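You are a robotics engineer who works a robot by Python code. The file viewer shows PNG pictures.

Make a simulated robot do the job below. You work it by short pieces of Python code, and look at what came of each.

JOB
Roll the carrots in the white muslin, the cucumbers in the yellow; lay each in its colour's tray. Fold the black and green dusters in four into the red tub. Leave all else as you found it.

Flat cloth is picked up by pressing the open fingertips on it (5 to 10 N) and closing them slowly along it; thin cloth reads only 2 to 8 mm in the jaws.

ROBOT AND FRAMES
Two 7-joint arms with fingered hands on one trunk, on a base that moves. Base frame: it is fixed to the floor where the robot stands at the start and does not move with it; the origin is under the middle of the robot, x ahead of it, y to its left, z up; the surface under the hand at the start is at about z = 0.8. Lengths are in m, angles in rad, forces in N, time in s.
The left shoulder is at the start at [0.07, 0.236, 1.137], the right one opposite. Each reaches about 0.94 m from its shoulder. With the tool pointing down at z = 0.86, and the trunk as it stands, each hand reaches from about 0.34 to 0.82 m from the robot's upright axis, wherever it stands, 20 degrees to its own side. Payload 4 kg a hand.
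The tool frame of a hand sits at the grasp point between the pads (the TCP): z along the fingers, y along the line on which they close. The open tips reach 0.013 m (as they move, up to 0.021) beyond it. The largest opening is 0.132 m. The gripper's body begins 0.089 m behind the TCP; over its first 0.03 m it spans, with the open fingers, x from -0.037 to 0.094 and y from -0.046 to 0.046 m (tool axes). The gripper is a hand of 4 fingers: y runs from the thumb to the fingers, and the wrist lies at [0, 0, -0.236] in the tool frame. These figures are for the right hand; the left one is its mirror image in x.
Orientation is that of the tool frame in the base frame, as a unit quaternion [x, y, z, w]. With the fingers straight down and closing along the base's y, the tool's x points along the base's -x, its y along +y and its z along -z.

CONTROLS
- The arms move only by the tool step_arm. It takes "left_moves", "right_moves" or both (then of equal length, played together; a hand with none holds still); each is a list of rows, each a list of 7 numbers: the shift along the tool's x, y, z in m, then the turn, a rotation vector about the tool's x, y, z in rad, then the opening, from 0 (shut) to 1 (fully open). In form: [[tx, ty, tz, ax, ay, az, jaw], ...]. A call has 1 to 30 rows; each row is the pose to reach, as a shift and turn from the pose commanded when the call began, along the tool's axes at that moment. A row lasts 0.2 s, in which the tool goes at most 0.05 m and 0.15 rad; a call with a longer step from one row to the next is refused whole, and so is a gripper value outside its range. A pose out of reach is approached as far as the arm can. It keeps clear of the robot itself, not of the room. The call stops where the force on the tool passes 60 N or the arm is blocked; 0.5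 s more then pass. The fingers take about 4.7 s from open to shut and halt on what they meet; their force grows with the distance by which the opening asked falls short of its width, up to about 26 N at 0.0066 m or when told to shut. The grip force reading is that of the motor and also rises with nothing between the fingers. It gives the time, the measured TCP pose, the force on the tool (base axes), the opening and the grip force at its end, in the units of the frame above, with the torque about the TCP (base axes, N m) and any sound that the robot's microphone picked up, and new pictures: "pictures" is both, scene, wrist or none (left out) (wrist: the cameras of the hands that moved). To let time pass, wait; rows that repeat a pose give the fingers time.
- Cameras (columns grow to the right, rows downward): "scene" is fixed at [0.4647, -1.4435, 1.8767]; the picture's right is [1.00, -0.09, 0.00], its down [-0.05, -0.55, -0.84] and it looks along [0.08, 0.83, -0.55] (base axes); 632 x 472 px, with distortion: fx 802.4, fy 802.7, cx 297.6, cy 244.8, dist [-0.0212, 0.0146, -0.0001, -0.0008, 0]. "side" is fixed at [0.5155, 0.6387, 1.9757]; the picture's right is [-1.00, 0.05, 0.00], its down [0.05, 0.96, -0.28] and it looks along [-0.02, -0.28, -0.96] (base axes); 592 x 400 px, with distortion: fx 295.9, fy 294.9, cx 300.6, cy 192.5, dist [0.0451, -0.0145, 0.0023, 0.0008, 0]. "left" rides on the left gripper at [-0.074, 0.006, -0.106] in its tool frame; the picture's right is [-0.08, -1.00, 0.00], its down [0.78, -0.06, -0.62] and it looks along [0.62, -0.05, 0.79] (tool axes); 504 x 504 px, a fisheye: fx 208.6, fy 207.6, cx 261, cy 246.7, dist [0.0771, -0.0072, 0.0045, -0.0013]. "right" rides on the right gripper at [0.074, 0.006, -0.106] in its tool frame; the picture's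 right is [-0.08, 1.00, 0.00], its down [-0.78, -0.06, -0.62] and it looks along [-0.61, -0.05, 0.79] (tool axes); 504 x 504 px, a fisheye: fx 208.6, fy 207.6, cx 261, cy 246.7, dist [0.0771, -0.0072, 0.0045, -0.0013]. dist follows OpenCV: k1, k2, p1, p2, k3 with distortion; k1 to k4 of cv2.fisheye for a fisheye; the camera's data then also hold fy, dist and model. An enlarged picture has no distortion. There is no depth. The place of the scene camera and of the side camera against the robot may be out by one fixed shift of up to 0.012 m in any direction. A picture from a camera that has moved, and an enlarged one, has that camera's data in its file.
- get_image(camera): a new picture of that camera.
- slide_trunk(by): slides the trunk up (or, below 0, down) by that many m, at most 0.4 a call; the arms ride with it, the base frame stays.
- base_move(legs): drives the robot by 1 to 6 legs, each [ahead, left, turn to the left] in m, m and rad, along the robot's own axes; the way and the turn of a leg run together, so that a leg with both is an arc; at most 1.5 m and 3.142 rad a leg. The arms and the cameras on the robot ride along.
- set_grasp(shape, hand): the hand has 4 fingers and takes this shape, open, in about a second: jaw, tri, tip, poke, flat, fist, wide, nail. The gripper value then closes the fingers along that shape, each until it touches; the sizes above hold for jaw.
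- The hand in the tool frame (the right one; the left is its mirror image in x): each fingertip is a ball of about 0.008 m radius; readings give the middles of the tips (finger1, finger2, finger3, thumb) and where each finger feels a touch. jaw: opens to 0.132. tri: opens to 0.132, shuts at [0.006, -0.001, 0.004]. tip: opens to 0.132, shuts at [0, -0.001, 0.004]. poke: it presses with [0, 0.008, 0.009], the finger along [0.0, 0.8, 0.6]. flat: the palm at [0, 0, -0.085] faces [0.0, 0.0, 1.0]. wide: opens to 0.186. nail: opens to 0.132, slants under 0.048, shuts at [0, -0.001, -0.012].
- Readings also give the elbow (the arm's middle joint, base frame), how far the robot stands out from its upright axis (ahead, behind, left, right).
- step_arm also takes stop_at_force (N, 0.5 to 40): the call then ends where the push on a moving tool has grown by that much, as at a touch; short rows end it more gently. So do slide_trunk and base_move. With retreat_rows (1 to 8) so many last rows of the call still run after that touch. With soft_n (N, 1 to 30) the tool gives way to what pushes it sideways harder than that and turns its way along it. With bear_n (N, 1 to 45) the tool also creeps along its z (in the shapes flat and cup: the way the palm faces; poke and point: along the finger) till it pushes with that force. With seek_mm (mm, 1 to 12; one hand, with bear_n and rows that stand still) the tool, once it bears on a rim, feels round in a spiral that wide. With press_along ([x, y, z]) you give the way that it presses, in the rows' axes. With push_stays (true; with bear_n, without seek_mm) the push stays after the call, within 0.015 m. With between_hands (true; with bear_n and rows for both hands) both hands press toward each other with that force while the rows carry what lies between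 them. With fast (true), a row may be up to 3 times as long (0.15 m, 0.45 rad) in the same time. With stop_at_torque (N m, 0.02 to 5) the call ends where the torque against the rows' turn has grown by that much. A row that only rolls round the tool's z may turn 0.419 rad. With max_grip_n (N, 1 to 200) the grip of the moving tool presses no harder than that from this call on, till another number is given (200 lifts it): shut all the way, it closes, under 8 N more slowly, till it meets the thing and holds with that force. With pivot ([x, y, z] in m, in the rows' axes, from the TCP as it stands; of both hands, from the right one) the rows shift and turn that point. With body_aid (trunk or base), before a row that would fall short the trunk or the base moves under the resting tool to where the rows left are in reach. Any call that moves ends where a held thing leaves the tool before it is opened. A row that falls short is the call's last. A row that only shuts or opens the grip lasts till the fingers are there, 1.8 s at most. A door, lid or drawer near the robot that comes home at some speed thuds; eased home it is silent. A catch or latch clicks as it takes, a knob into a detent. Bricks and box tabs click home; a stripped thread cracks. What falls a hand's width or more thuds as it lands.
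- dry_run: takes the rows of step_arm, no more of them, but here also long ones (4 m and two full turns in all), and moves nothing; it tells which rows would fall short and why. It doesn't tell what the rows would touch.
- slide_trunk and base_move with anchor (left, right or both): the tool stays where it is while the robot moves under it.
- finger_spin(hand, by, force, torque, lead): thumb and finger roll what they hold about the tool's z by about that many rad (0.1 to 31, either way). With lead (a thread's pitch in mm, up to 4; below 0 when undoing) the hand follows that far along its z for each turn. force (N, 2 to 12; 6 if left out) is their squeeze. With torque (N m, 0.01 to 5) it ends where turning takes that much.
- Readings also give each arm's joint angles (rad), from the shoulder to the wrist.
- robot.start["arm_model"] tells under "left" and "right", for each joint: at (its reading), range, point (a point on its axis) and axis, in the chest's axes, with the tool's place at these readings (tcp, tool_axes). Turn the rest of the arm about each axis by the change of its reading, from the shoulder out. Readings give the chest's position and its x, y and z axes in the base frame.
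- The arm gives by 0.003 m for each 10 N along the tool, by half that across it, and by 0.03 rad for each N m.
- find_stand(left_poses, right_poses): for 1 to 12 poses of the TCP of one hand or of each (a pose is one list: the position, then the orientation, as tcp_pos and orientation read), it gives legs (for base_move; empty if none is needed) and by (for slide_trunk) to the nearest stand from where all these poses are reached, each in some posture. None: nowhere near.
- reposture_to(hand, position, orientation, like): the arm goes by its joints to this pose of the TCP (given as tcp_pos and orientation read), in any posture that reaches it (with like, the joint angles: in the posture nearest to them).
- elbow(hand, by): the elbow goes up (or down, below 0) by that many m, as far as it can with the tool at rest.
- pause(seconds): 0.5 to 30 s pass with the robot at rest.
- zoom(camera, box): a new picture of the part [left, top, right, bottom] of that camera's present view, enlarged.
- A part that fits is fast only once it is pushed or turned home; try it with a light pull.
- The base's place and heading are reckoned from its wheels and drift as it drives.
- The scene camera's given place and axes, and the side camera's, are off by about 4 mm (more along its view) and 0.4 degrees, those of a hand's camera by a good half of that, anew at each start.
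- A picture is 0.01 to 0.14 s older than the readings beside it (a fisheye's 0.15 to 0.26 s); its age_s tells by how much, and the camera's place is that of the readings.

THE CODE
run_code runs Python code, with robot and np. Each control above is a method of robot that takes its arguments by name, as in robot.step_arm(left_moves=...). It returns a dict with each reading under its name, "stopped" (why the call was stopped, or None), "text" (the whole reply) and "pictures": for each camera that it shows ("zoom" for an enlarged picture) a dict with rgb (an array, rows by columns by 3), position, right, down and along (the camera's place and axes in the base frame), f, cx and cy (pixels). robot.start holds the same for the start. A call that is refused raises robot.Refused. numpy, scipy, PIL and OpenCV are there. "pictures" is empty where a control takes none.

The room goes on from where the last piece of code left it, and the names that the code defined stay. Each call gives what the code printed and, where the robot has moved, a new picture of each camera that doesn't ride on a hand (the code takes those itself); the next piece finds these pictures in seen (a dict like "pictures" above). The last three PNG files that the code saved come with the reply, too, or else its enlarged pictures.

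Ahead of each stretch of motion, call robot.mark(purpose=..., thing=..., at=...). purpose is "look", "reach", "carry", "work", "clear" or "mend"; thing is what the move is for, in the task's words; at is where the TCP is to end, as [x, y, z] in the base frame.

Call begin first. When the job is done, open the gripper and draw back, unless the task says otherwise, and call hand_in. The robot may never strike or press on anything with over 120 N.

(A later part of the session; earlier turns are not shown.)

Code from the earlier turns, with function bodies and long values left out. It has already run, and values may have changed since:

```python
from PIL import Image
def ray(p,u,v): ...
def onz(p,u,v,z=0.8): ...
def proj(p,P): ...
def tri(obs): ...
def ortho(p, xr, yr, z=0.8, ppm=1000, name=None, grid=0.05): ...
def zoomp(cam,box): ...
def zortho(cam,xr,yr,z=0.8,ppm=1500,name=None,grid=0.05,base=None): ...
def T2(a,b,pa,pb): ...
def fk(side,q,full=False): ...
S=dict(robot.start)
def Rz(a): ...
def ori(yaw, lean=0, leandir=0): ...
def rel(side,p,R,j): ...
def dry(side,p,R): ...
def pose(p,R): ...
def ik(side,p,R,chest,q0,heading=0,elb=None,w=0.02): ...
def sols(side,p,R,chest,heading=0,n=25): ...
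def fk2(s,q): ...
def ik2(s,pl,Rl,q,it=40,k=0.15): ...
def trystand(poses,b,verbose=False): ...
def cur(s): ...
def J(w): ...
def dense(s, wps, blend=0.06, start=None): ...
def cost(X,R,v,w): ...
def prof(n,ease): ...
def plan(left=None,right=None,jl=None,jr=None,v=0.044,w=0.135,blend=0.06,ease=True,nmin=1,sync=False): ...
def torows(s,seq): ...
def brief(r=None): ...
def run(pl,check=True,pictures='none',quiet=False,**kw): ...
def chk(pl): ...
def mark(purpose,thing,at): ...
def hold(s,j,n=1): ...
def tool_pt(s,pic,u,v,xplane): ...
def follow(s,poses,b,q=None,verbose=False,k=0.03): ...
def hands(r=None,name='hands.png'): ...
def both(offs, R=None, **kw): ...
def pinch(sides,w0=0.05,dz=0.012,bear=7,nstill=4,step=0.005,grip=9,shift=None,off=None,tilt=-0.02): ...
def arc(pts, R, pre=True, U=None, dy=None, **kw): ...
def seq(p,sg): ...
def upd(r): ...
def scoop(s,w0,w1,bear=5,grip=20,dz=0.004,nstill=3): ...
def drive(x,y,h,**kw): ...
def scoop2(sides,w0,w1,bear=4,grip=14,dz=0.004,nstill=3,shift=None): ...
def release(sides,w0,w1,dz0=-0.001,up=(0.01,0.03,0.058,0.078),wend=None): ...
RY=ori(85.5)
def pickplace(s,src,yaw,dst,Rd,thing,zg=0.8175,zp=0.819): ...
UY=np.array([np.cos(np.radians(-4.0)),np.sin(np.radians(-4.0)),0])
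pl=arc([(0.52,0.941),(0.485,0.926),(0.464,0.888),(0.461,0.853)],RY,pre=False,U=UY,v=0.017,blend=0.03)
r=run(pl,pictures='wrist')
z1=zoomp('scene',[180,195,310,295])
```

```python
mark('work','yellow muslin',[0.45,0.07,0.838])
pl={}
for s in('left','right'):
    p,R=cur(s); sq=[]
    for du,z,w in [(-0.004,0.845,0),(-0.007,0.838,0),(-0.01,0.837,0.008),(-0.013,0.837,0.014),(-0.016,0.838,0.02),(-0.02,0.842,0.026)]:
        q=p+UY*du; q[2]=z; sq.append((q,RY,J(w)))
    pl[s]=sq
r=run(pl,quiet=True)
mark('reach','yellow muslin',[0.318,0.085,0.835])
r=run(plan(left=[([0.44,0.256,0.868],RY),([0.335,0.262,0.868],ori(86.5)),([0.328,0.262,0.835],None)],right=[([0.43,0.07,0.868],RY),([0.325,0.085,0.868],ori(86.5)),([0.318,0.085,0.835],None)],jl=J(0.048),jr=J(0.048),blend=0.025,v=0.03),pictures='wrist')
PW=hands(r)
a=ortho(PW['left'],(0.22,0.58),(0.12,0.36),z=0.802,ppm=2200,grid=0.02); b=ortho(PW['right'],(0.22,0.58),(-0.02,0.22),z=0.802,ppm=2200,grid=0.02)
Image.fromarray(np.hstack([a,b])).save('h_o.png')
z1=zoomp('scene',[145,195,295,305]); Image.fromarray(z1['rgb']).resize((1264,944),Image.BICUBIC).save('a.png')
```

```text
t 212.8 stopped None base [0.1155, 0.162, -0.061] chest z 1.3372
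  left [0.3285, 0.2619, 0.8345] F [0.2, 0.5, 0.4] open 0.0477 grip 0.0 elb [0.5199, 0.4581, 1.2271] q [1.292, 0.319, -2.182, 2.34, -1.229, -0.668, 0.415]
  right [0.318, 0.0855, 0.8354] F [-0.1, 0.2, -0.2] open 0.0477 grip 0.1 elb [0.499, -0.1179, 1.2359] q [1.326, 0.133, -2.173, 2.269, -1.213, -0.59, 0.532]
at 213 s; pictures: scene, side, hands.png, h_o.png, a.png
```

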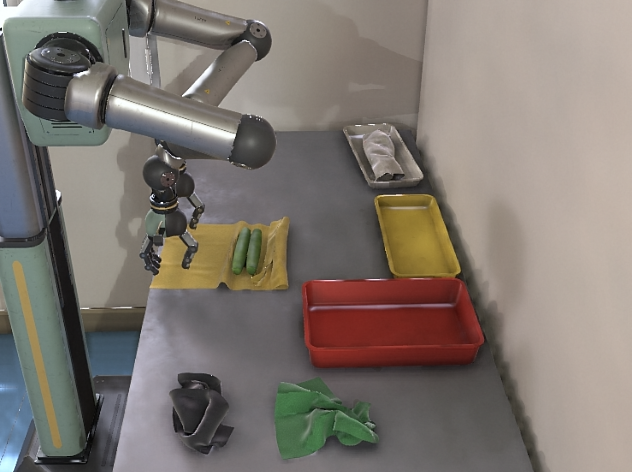

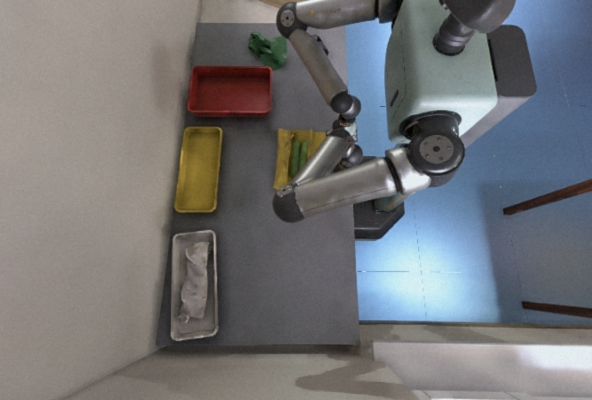

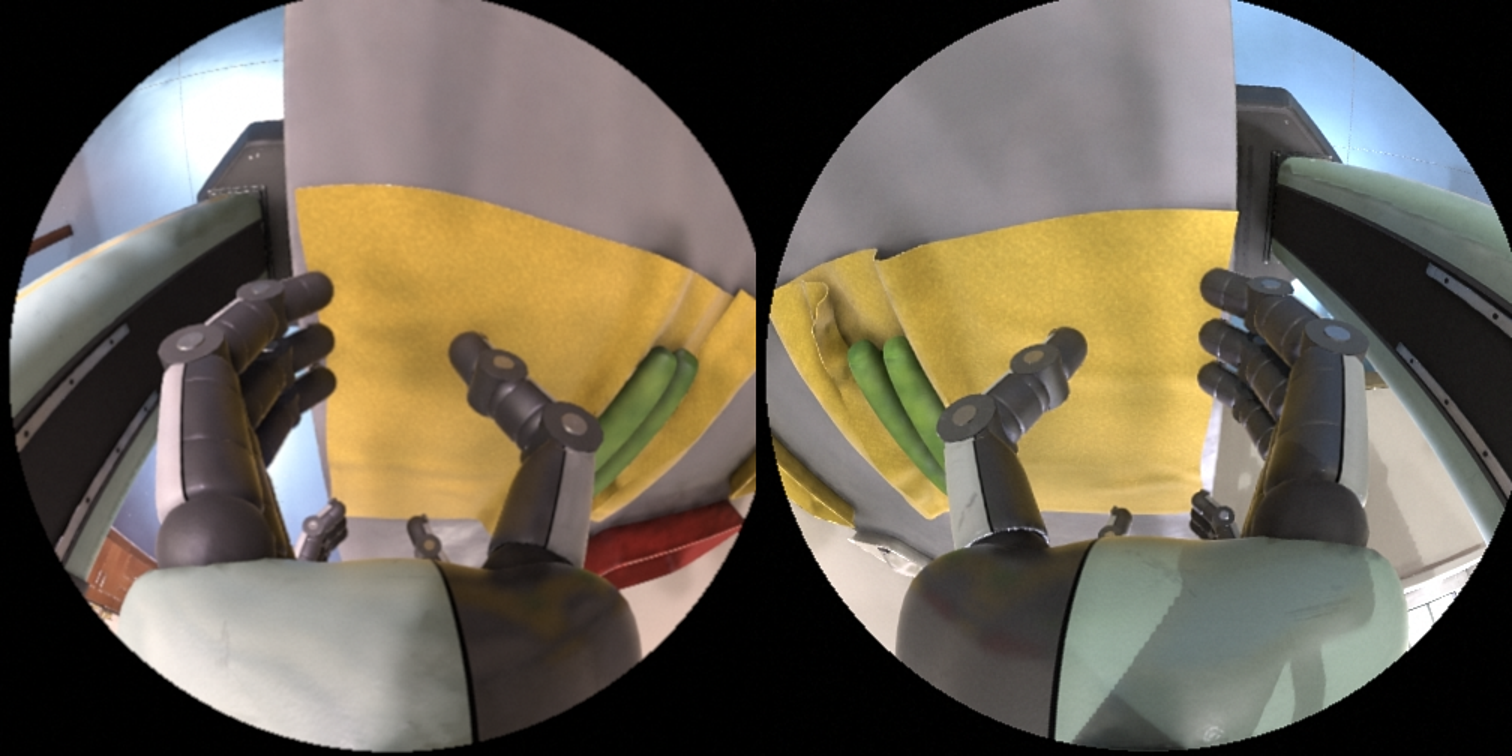

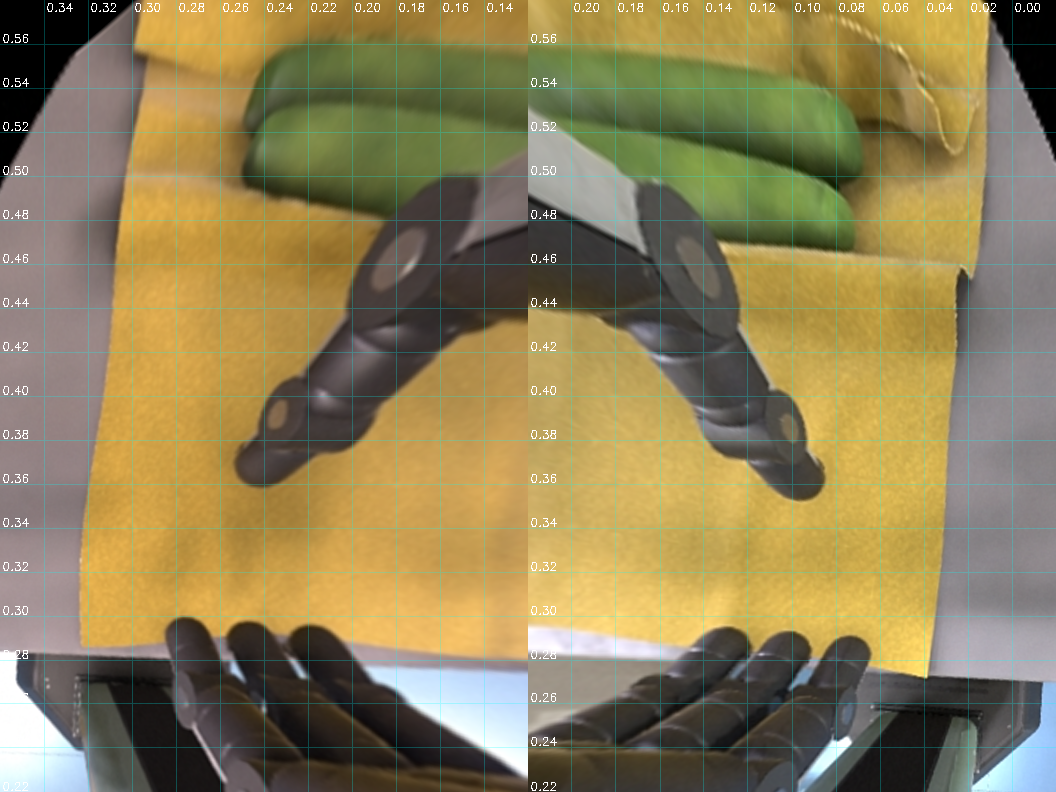

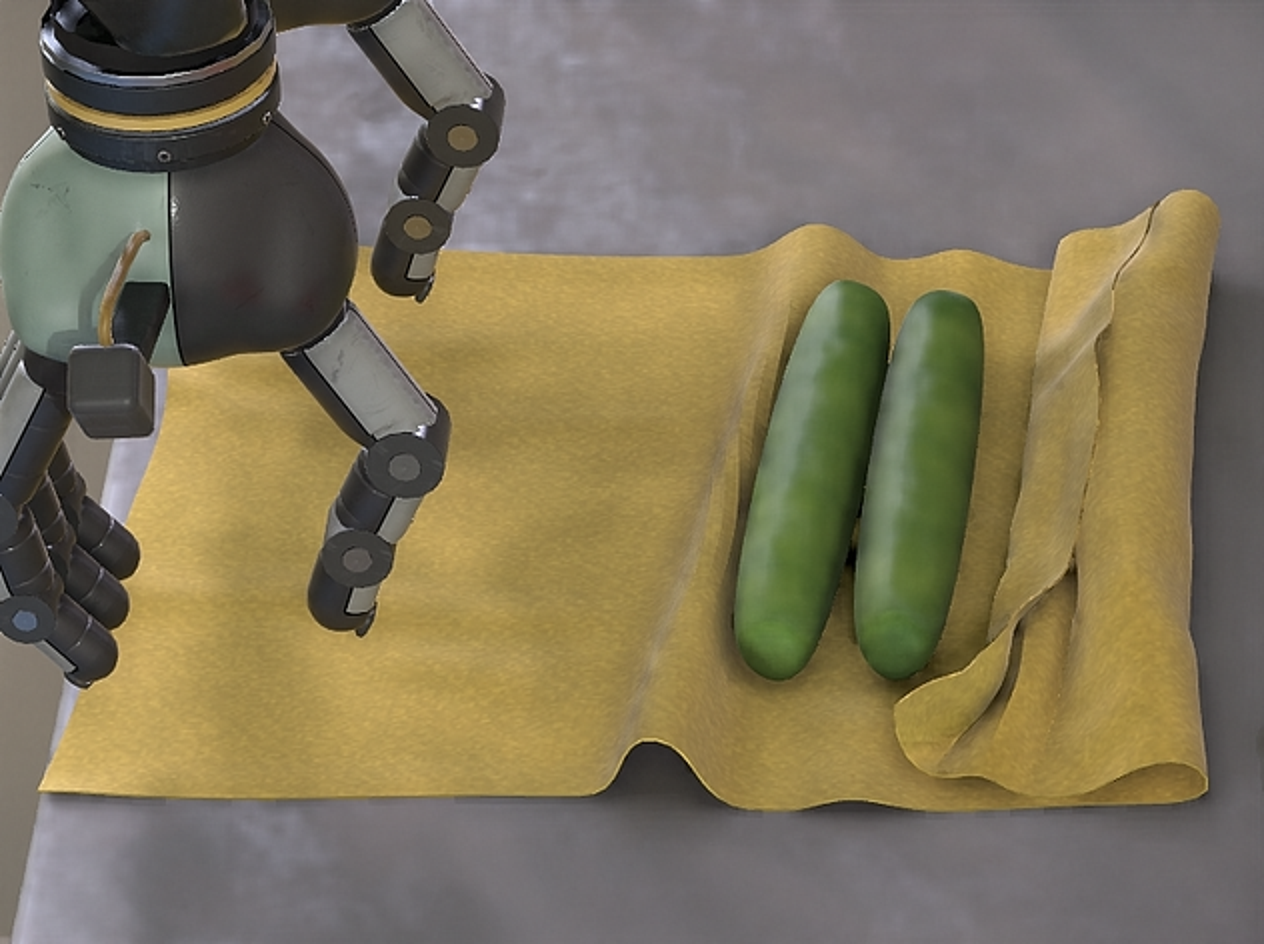

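```python
mark('reach','yellow muslin',[0.335,0.085,0.815])
r=pinch(['left','right'],w0=0.048,dz=0.015,shift={'left':-0.016,'right':-0.016},off={'left':(0,-0.002),'right':(0,-0.002)})
PW=hands(r)
z1=zoomp('scene',[145,195,295,305]); Image.fromarray(z1['rgb']).resize((1264,944),Image.BICUBIC).save('a.png')
```

```text
t 216.3 stopped None base [0.1155, 0.162, -0.061] chest z 1.3374
  left [0.3442, 0.2608, 0.8128] F [-2.0, 0.4, 9.4] open 0.0145 grip 9.2 elb [0.5128, 0.4782, 1.2218] q [1.269, 0.379, -2.176, 2.244, -1.143, -0.635, 0.234]
  right [0.3348, 0.0846, 0.8131] F [-1.5, 0.4, 7.3] open 0.0117 grip 9.0 elb [0.493, -0.137, 1.2279] q [1.3, 0.19, -2.178, 2.171, -1.136, -0.562, 0.367]
left [[-0.0235, 0.0108, 0.003], [0.0002, 0.011, 0.0026], [0.0231, 0.0127, 0.0033], [0.001, -0.01, 0.0001]]
right [[0.0234, 0.0103, 0.003], [-0.0002, 0.0099, 0.0028], [-0.0229, 0.0113, 0.004], [-0.0002, -0.0093, 0.0]]
at 217 s; pictures: scene, side, hands.png, a.png
```

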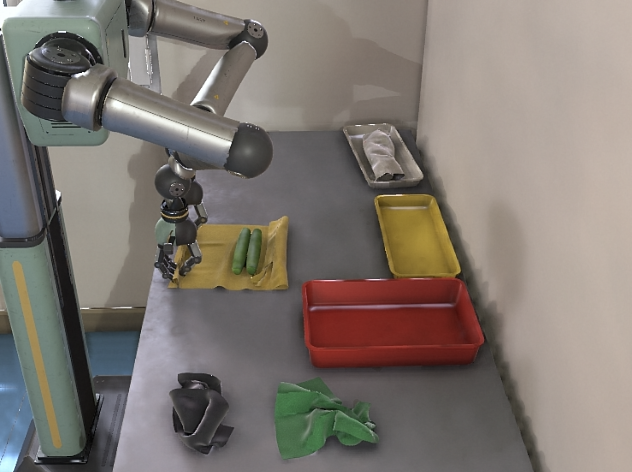

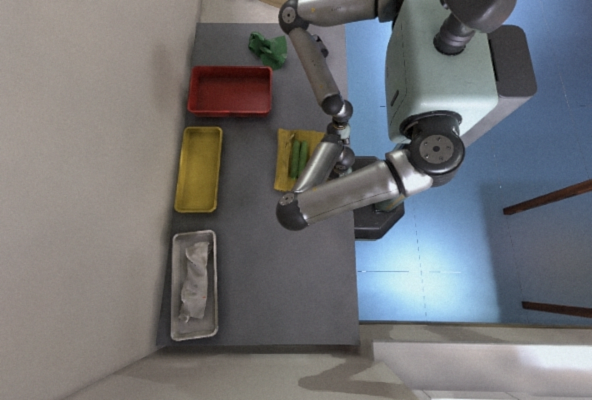

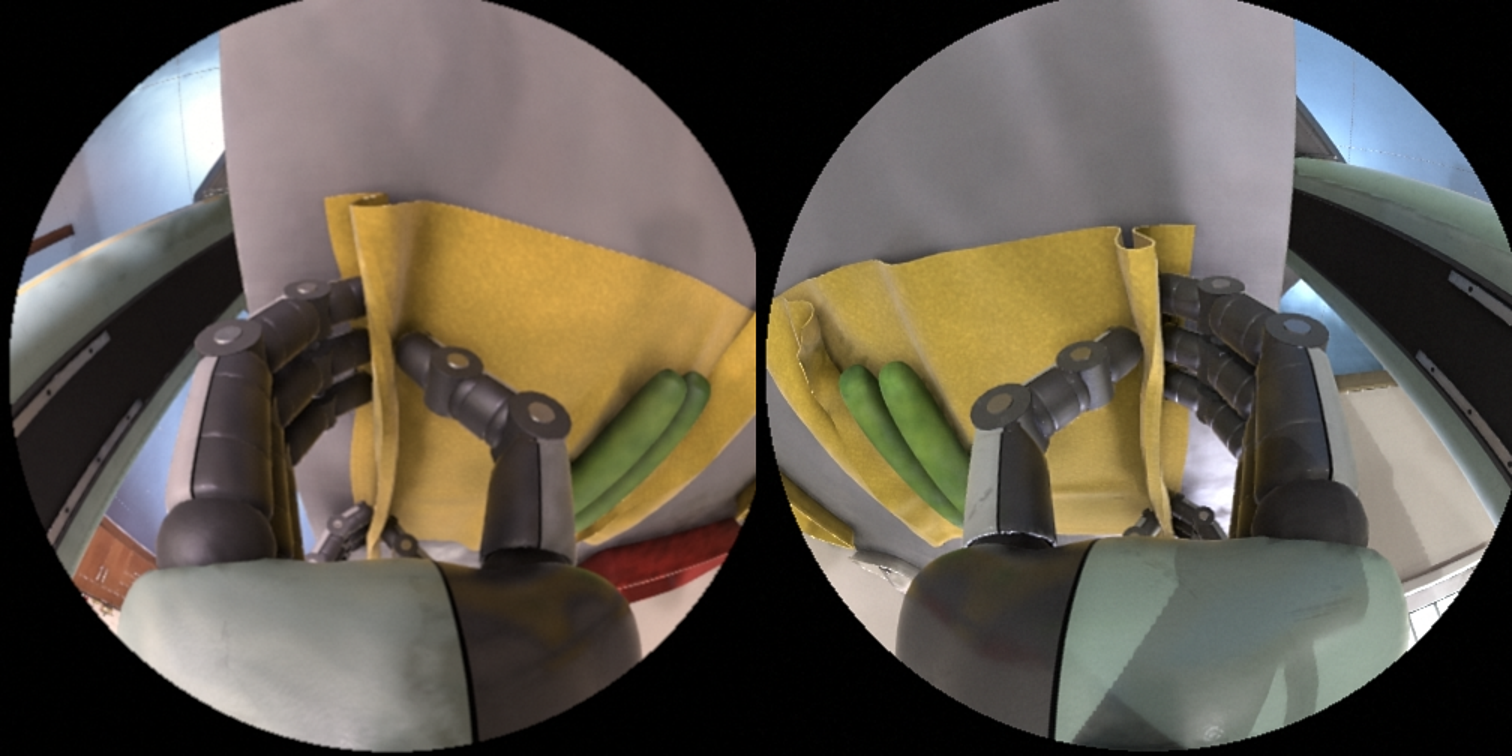

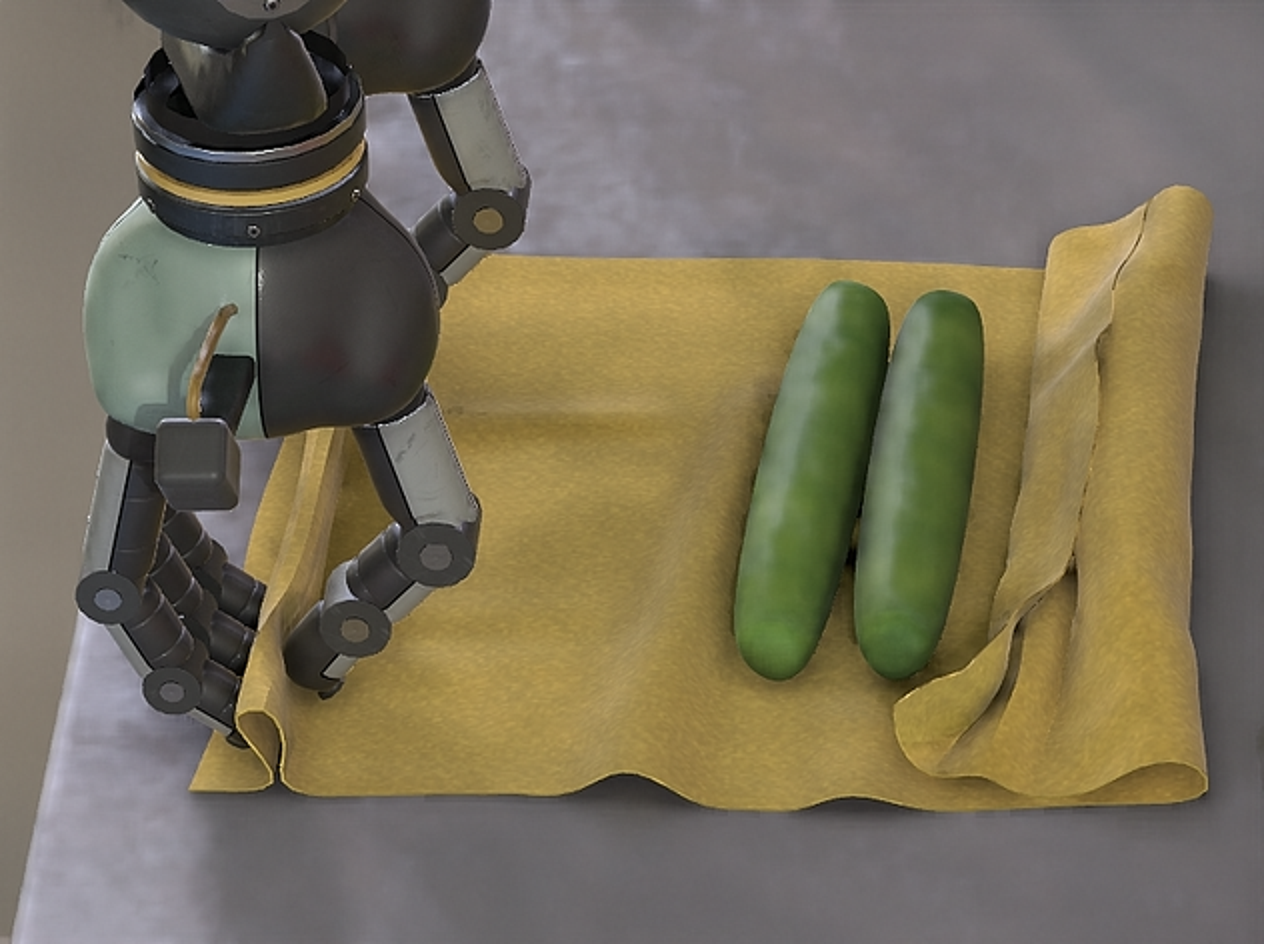

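```python
mark('work','yellow muslin',[0.63,0.066,0.855])
pl=arc([(0.357,0.868),(0.45,0.918),(0.56,0.908),(0.615,0.876),(0.636,0.855)],ori(86.5),U=UY,v=0.026,blend=0.04)
n=len(pl['left'])
for k,(p,R,j) in enumerate(pl['left']): pl['left'][k]=(p+[0.003*k/n,-0.003*min(1,k/4),0],R,j)
r=run(pl,pictures='wrist'); PW=hands(r)
z1=zoomp('scene',[210,195,340,295]); Image.fromarray(z1['rgb']).resize((1264,944),Image.BICUBIC).save('a.png')
```

```text
t 220.8 stopped None base [0.1155, 0.162, -0.061] chest z 1.3399
  left [0.6449, 0.2358, 0.8546] F [-0.5, -0.2, 0.5] open 0.0 grip 9.3 elb [0.5342, 0.464, 1.2968] q [1.482, 0.346, -1.997, 1.504, -1.112, -0.07, -0.41]
  right [0.6317, 0.0644, 0.8537] F [-0.5, 0.9, -0.3] open 0.0019 grip 9.1 elb [0.506, -0.1548, 1.3028] q [1.503, 0.244, -2.039, 1.47, -1.075, -0.026, -0.333]
at 221 s; pictures: scene, side, hands.png, a.png
```

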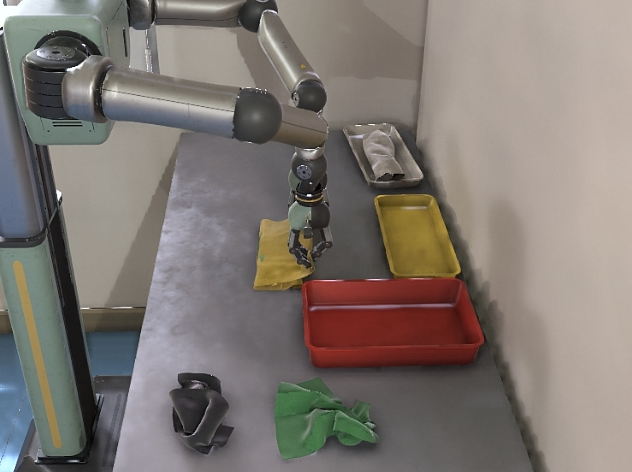

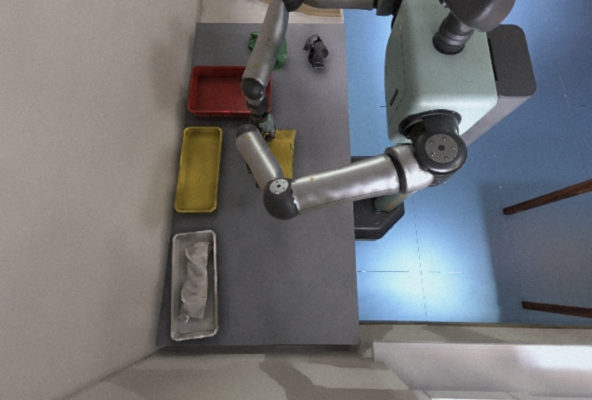

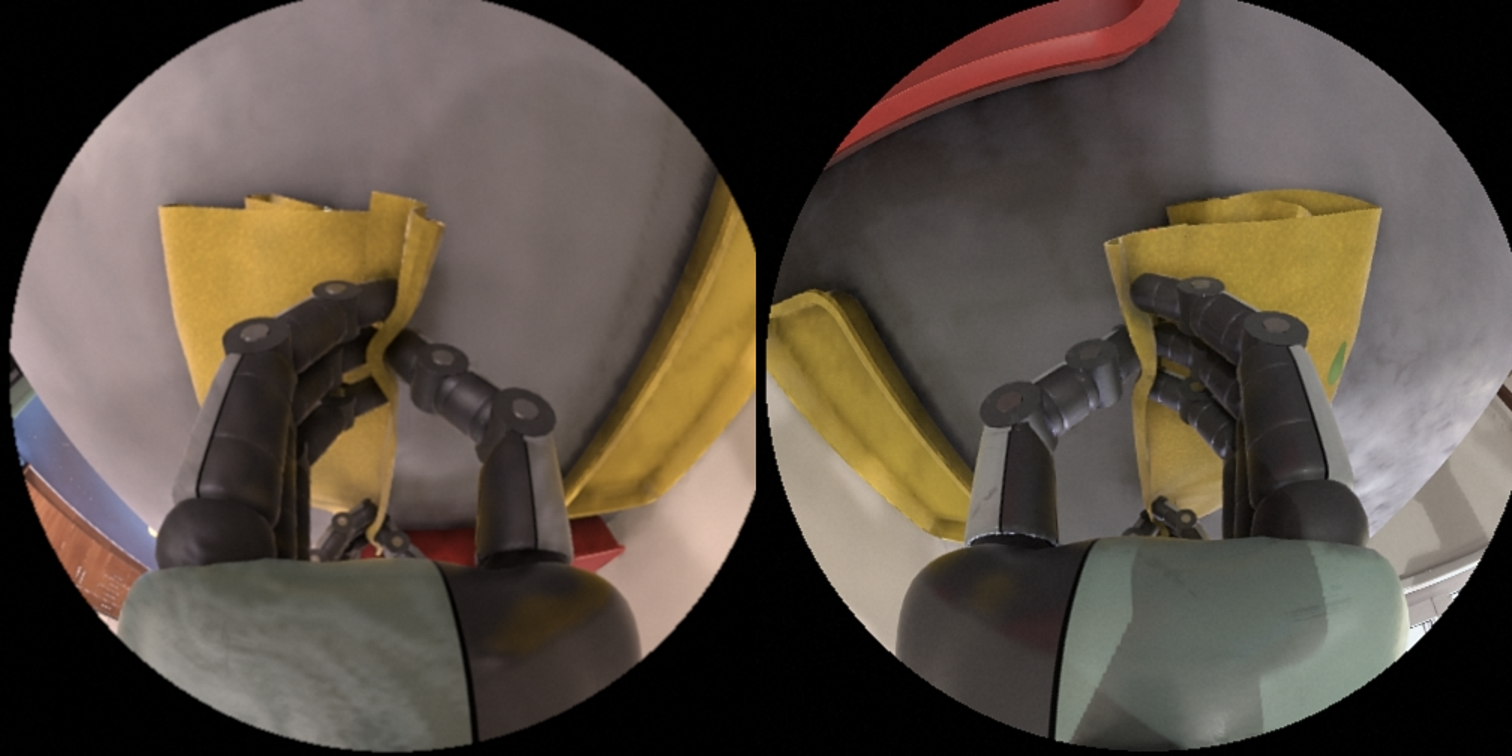

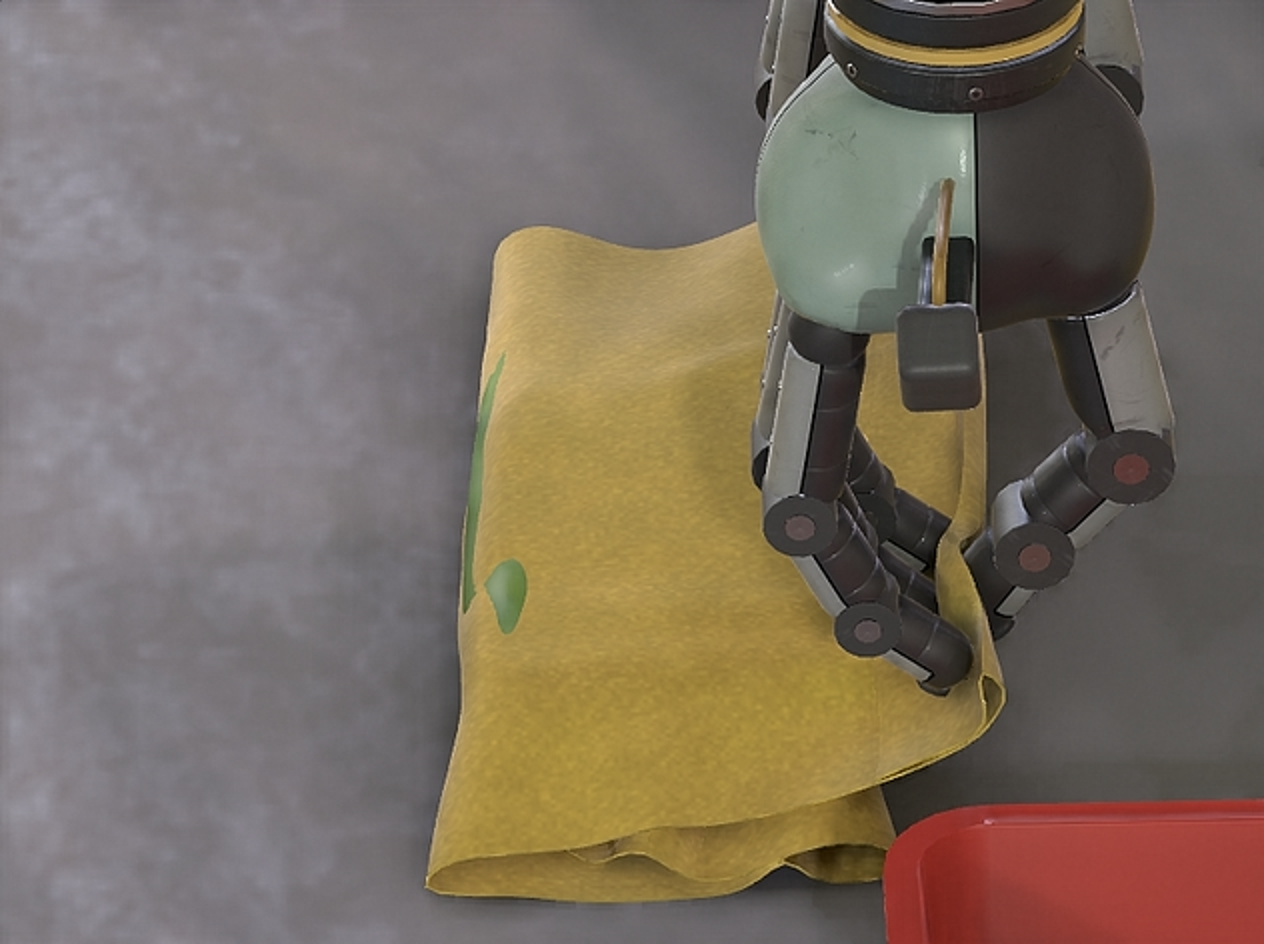

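```python
mark('work','yellow muslin',[0.68,0.062,0.82])
RY2=ori(86)
pl={}
for s in('left','right'):
    p,_=cur(s); sq=[]
    for dx,z,w in [(0.007,0.844,0),(0.012,0.832,0),(0.014,0.823,0),(0.017,0.82,0.006),(0.02,0.818,0.012),(0.024,0.818,0.018),(0.032,0.818,0.024),(0.044,0.818,0.03),(0.056,0.818,0.035),(0.064,0.823,0.04),(0.064,0.845,0.046),(0.05,0.875,0.052)]:
        q=p+UY*dx; q[2]=z; sq.append((q,RY2,J(w)))
    pl[s]=sq
r=run(pl,quiet=True)
mark('reach','yellow muslin roll',[0.585,0.088,0.875])
r=run(plan(left=[([0.64,0.225,0.888],RY2),([0.595,0.216,0.875],None)],right=[([0.63,0.075,0.888],RY2),([0.585,0.086,0.875],None)],jl=J(0.112),jr=J(0.112),sync=True,nmin=10),pictures='wrist')
PW=hands(r)
z1=zoomp('scene',[225,195,355,295]); Image.fromarray(z1['rgb']).resize((1264,944),Image.BICUBIC).save('a.png')
a=ortho(PW['left'],(0.48,0.72),(0.08,0.34),z=0.812,ppm=2500,grid=0.02); b=ortho(PW['right'],(0.48,0.72),(-0.04,0.22),z=0.812,ppm=2500,grid=0.02)
Image.fromarray(np.hstack([a,b])).save('h_o.png')
```

```text
t 227.5 stopped None base [0.1155, 0.162, -0.061] chest z 1.3376
  left [0.5949, 0.2156, 0.8746] F [0.3, 0.3, 0.3] open 0.1115 grip 0.1 elb [0.5338, 0.4681, 1.304] q [1.506, 0.36, -1.962, 1.7, -1.166, -0.113, -0.246]
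  right [0.5851, 0.0859, 0.8741] F [-0.4, 0.4, -0.1] open 0.112 grip 0.1 elb [0.506, -0.1579, 1.31] q [1.527, 0.257, -1.995, 1.656, -1.138, -0.079, -0.169]
at 227 s; pictures: scene, side, hands.png, a.png, h_o.png
```

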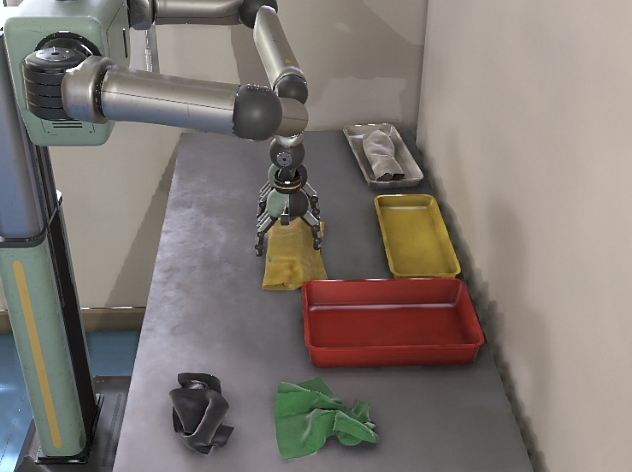

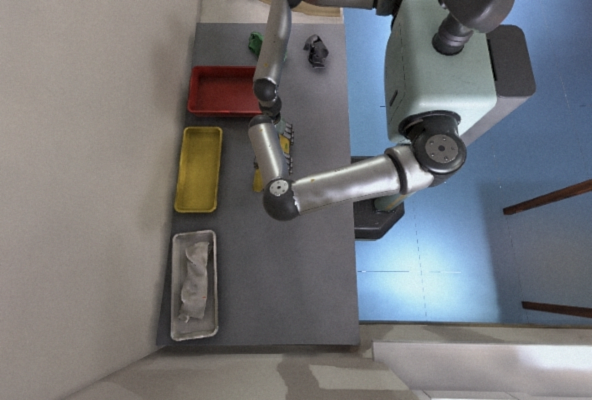

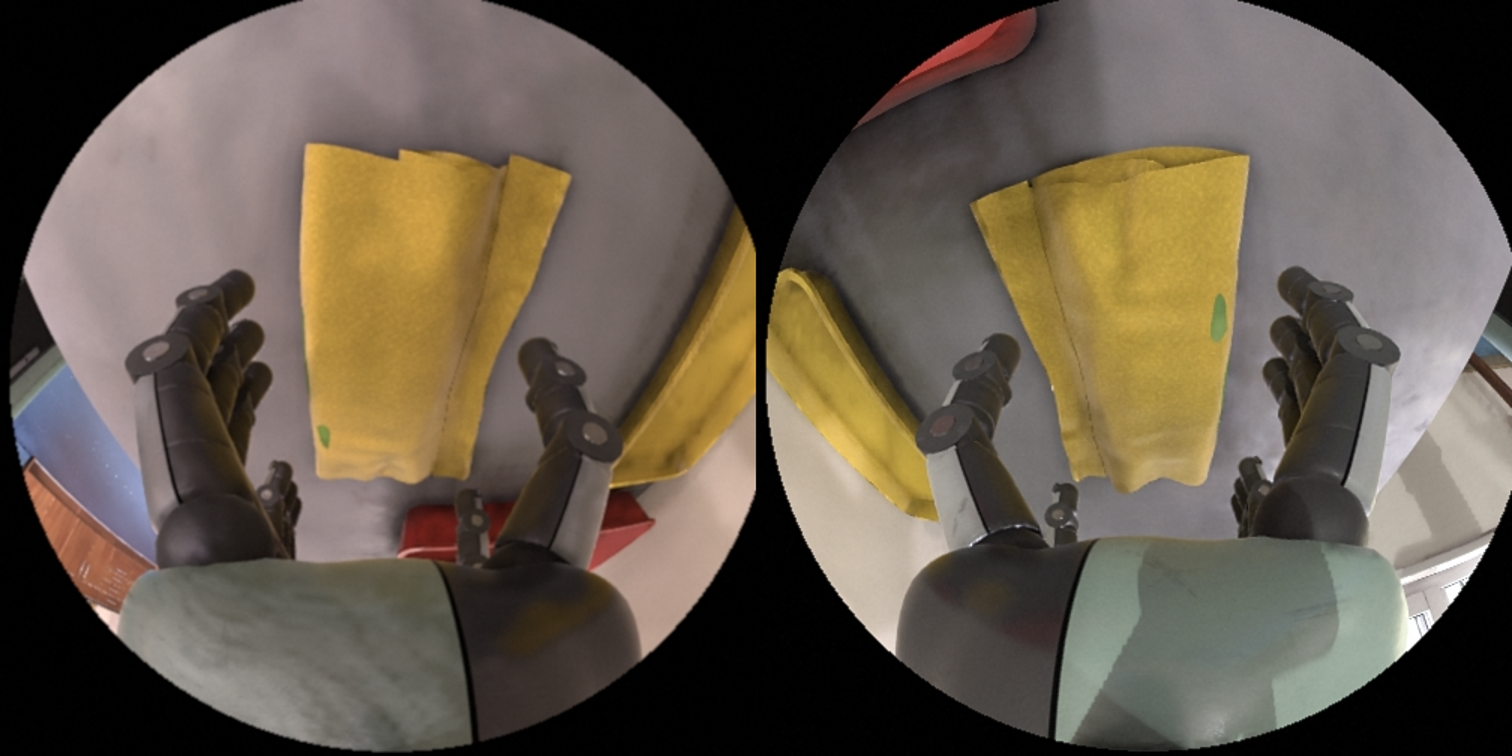

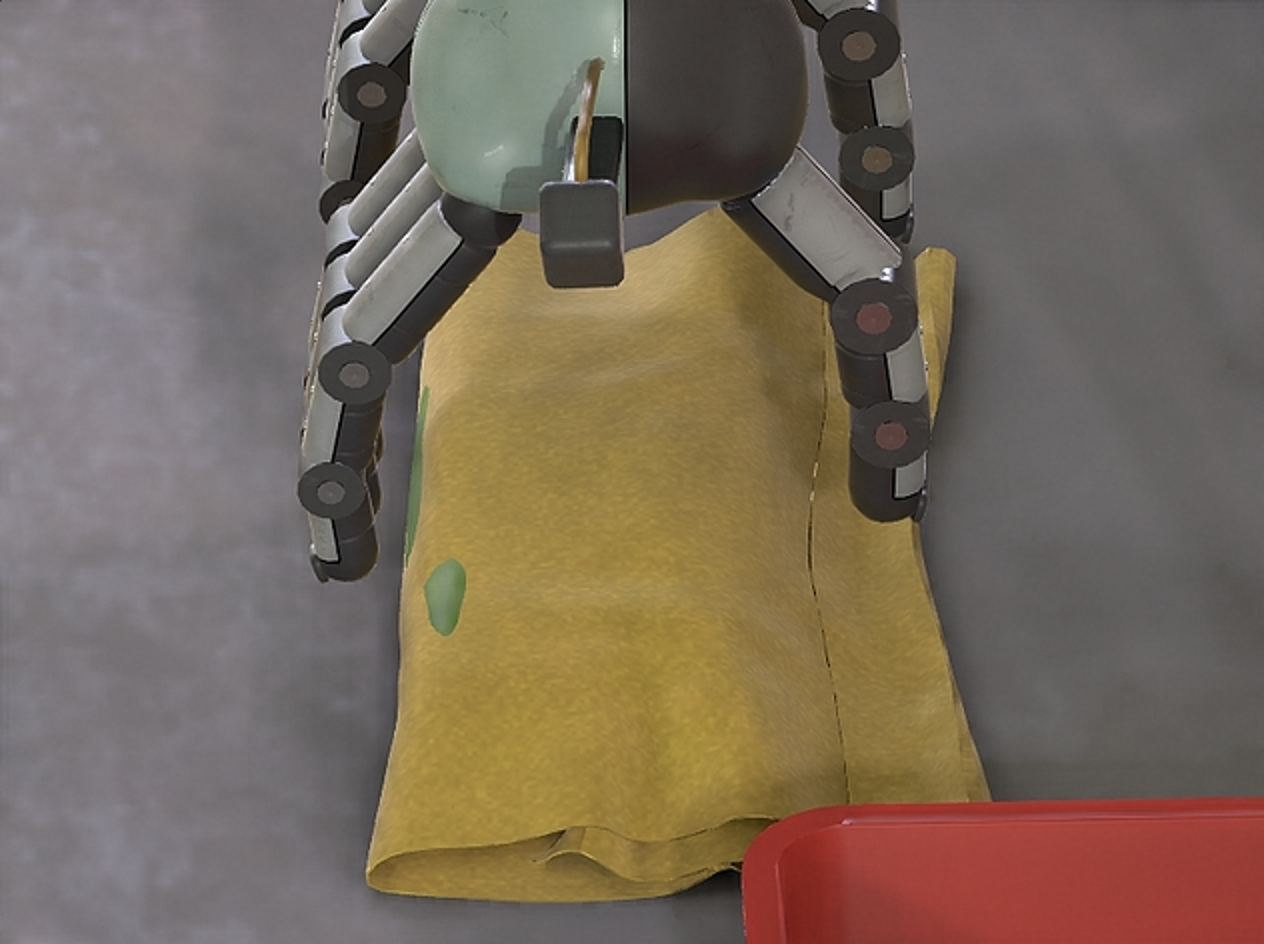

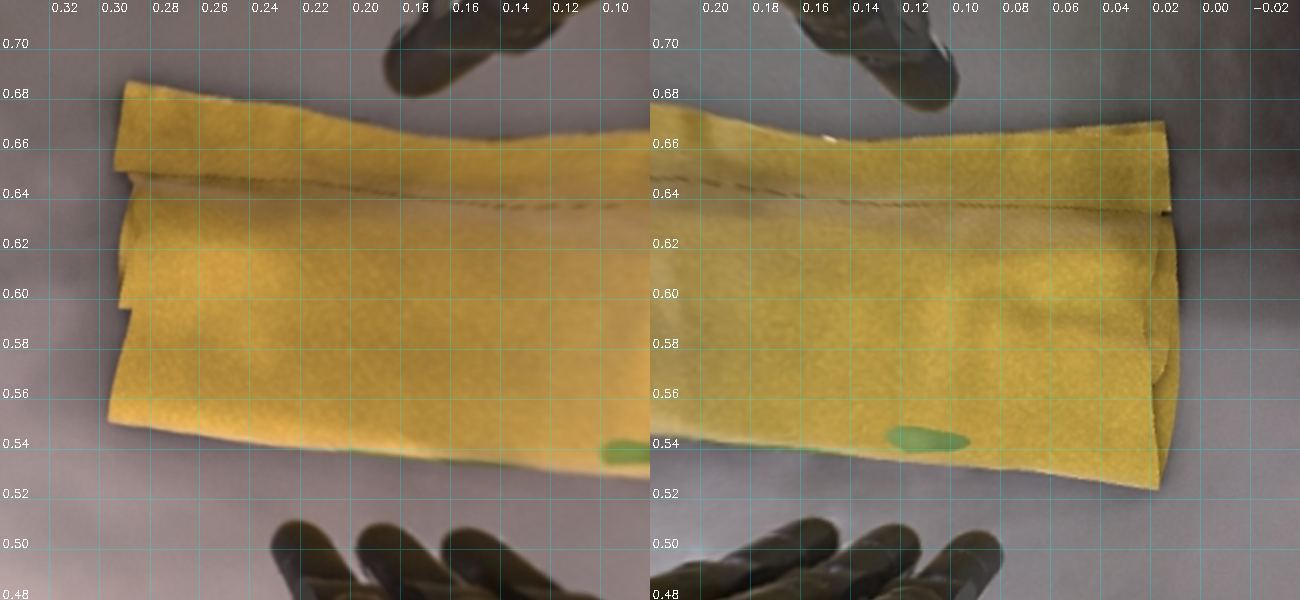

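```python
mark('reach','yellow muslin roll',[0.575,0.089,0.815])
r=run(plan(left=[([0.586,0.219,0.85],RY2),([0.585,0.219,0.821],None)],right=[([0.576,0.089,0.85],RY2),([0.575,0.089,0.821],None)],jl=J(0.102),jr=J(0.102),v=0.014,sync=True))
r=scoop2(['left','right'],0.102,0.016,grip=15)
PW=hands(r)
z1=zoomp('scene',[225,195,355,295]); Image.fromarray(z1['rgb']).resize((1264,944),Image.BICUBIC).save('a.png')
```

```text
t 229.0 stopped None base [0.1155, 0.162, -0.061] chest z 1.3373
  left [0.5858, 0.2191, 0.8208] F [-0.1, 0.2, 0.3] open 0.1016 grip 0.0 elb [0.531, 0.4612, 1.2741] q [1.421, 0.337, -2.026, 1.637, -1.072, -0.182, -0.295]
  right [0.5754, 0.0889, 0.821] F [0.0, 0.3, -0.4] open 0.1021 grip 0.2 elb [0.5048, -0.1431, 1.279] q [1.443, 0.209, -2.065, 1.583, -1.059, -0.14, -0.192]
t 235.5 stopped None base [0.1155, 0.162, -0.061] chest z 1.3372
  left [0.5862, 0.2195, 0.8149] F [1.3, 1.2, 4.8] open 0.0531 grip 15.0 elb [0.5309, 0.4601, 1.269] q [1.408, 0.333, -2.03, 1.618, -1.061, -0.18, -0.314]
  right [0.5752, 0.0886, 0.8161] F [-0.6, -0.4, 3.0] open 0.0601 grip 14.7 elb [0.5051, -0.142, 1.2749] q [1.433, 0.208, -2.066, 1.564, -1.052, -0.131, -0.206]
[[-0.0237, 0.0276, 0.004], [-0.0003, 0.0338, 0.0033], [0.0229, 0.0346, 0.0039], [-0.0006, -0.0372, 0.0038]] [None, [0.0003, 0.0409, -0.0176], [0.0257, 0.0363, 0.0104], [0.0, -0.0292, -0.0007]]
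[[0.0236, 0.0338, 0.0042], [0.0001, 0.0394, 0.0051], [-0.0227, 0.0397, 0.0052], [-0.0003, -0.0395, 0.0034]] [None, [-0.0013, 0.0395, -0.0103], [-0.0229, 0.0409, 0.0042], [-0.0015, -0.032, 0.0001]]
at 236 s; pictures: scene, side, hands.png, a.png
```

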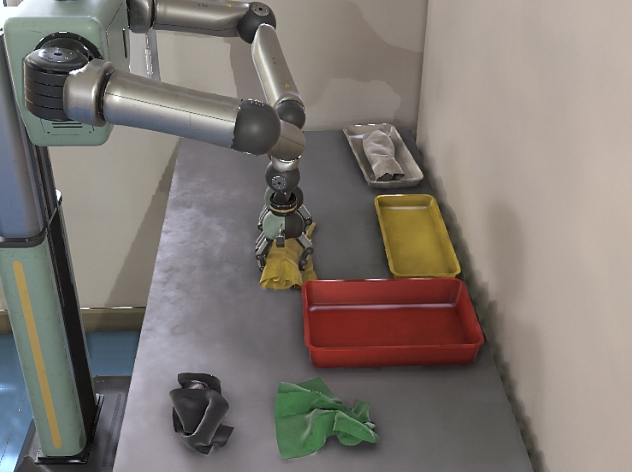

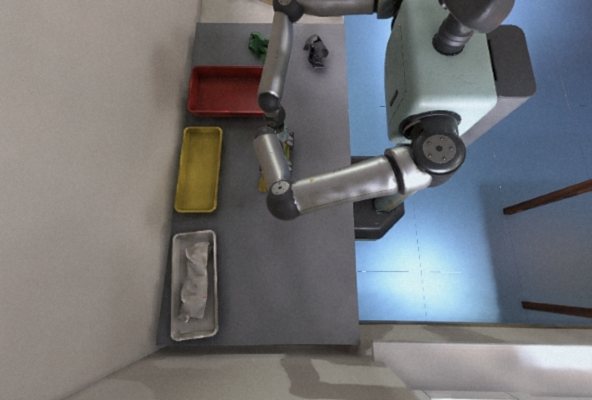

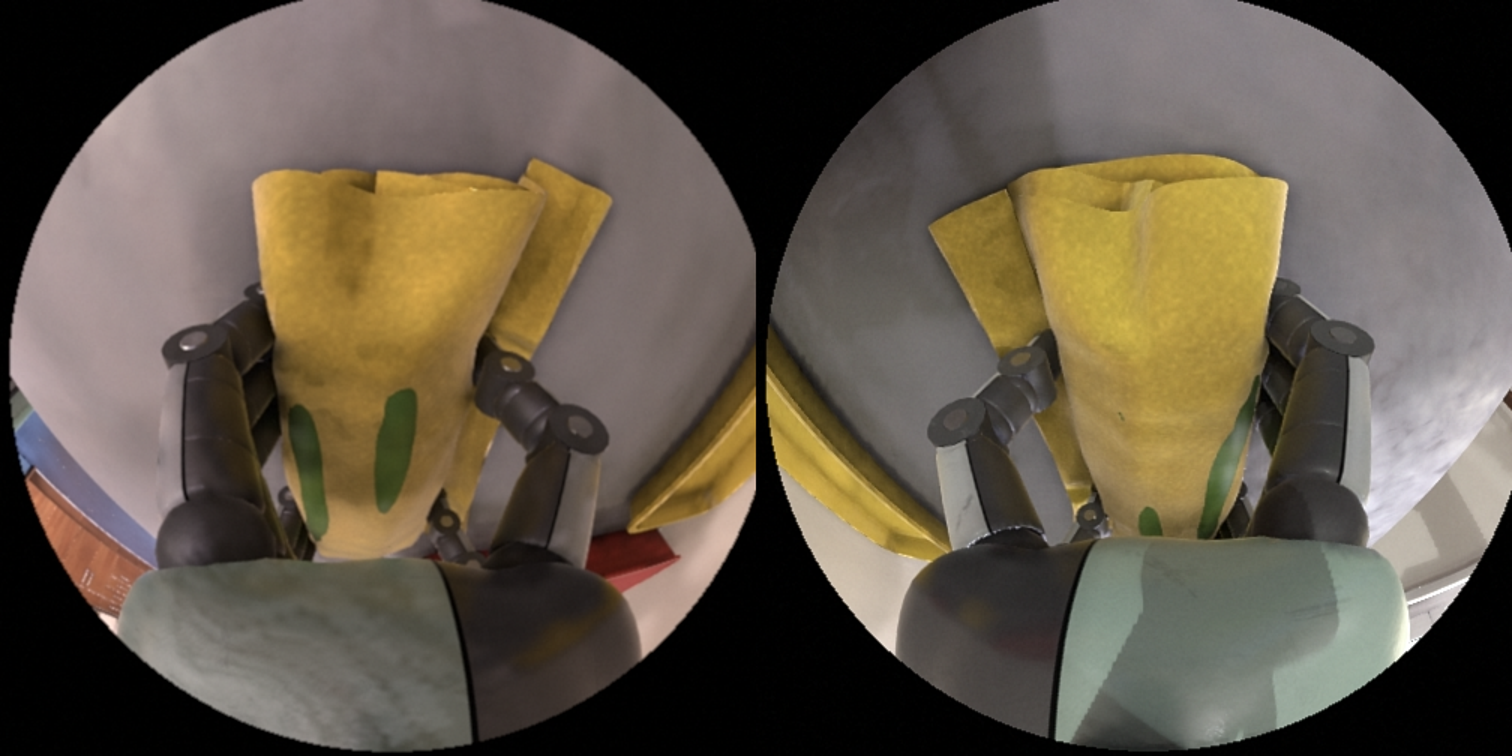

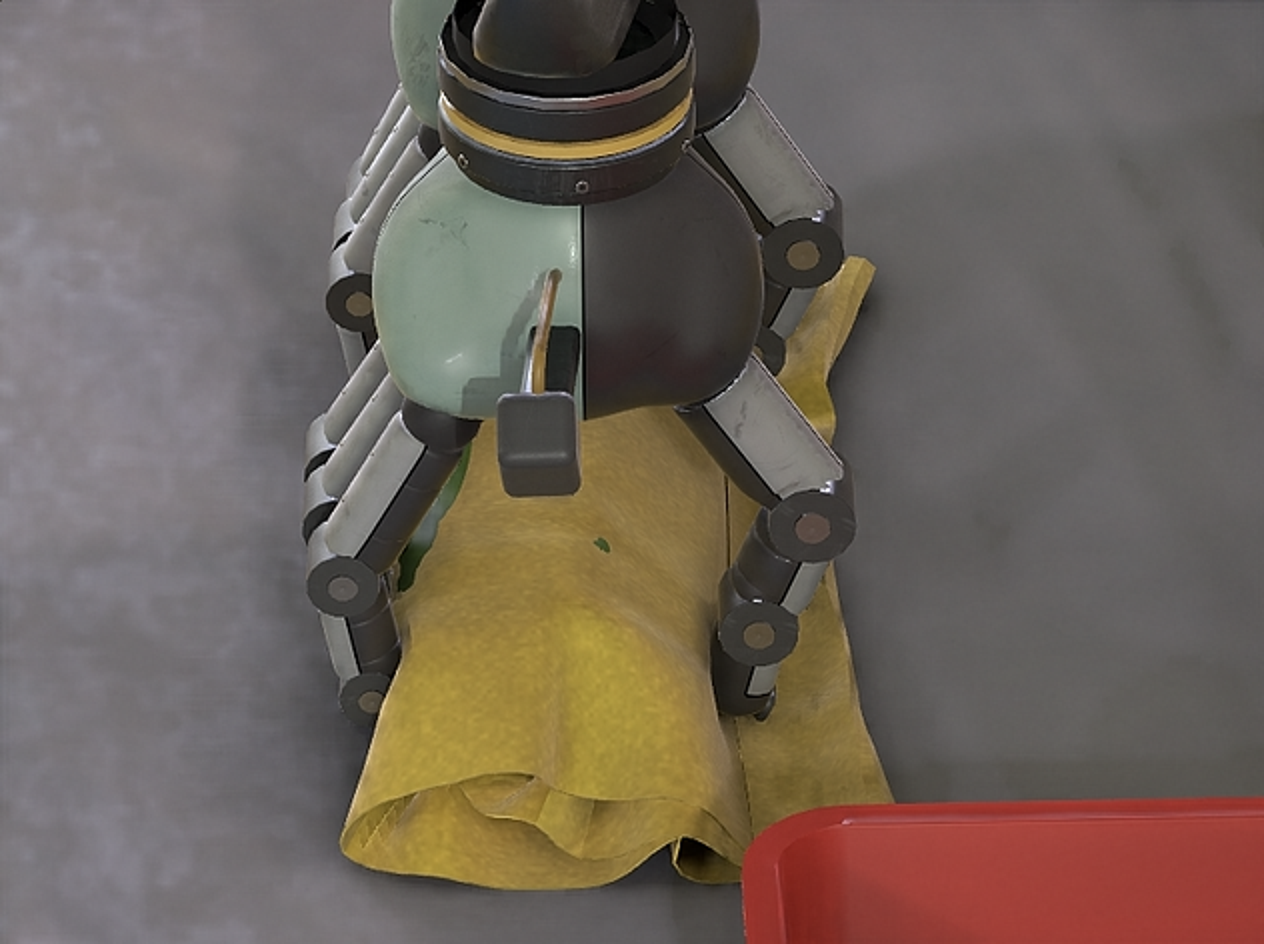

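```python
mark('carry','yellow muslin roll',[0.578,0.089,0.838])
pl={s:[(cur(s)[0]+UY*du+[0,0,dz],RY2,J(0.016)) for du,dz in[(0,0.002),(0,0.005),(0.001,0.009),(0.001,0.013),(0.002,0.017),(0.003,0.021)]] for s in('left','right')}
r=run(pl,pictures='wrist')
for s in('left','right'): print(S[s+'_fingertips'],S.get(s+'_touch'))
PW=hands(r)
z1=zoomp('scene',[225,195,355,295]); Image.fromarray(z1['rgb']).resize((1264,944),Image.BICUBIC).save('a.png')
```

```text
t 237.2 stopped None base [0.1155, 0.162, -0.061] chest z 1.3373
  left [0.5887, 0.2188, 0.8342] F [-0.2, 1.5, -0.7] open 0.0528 grip 15.3 elb [0.5322, 0.4609, 1.2809] q [1.442, 0.339, -2.007, 1.642, -1.105, -0.152, -0.293]
  right [0.578, 0.0884, 0.8361] F [-0.1, -0.6, -2.5] open 0.0595 grip 15.0 elb [0.5049, -0.1501, 1.287] q [1.466, 0.23, -2.04, 1.606, -1.079, -0.117, -0.188]
[[-0.0237, 0.0276, 0.004], [-0.0003, 0.0338, 0.0033], [0.0223, 0.0355, 0.0054], [-0.0006, -0.0372, 0.0038]] [None, [0.0003, 0.0411, -0.018], None, [-0.0008, -0.0289, -0.0001]]
[[0.023, 0.0337, 0.0037], [0.0, 0.0375, 0.0054], [-0.0231, 0.0386, 0.0047], [-0.0003, -0.0395, 0.0034]] [None, [-0.0003, 0.0398, -0.0097], [-0.0231, 0.0402, -0.0074], [-0.0007, -0.0327, -0.0001]]
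at 237 s; pictures: scene, side, hands.png, a.png
```

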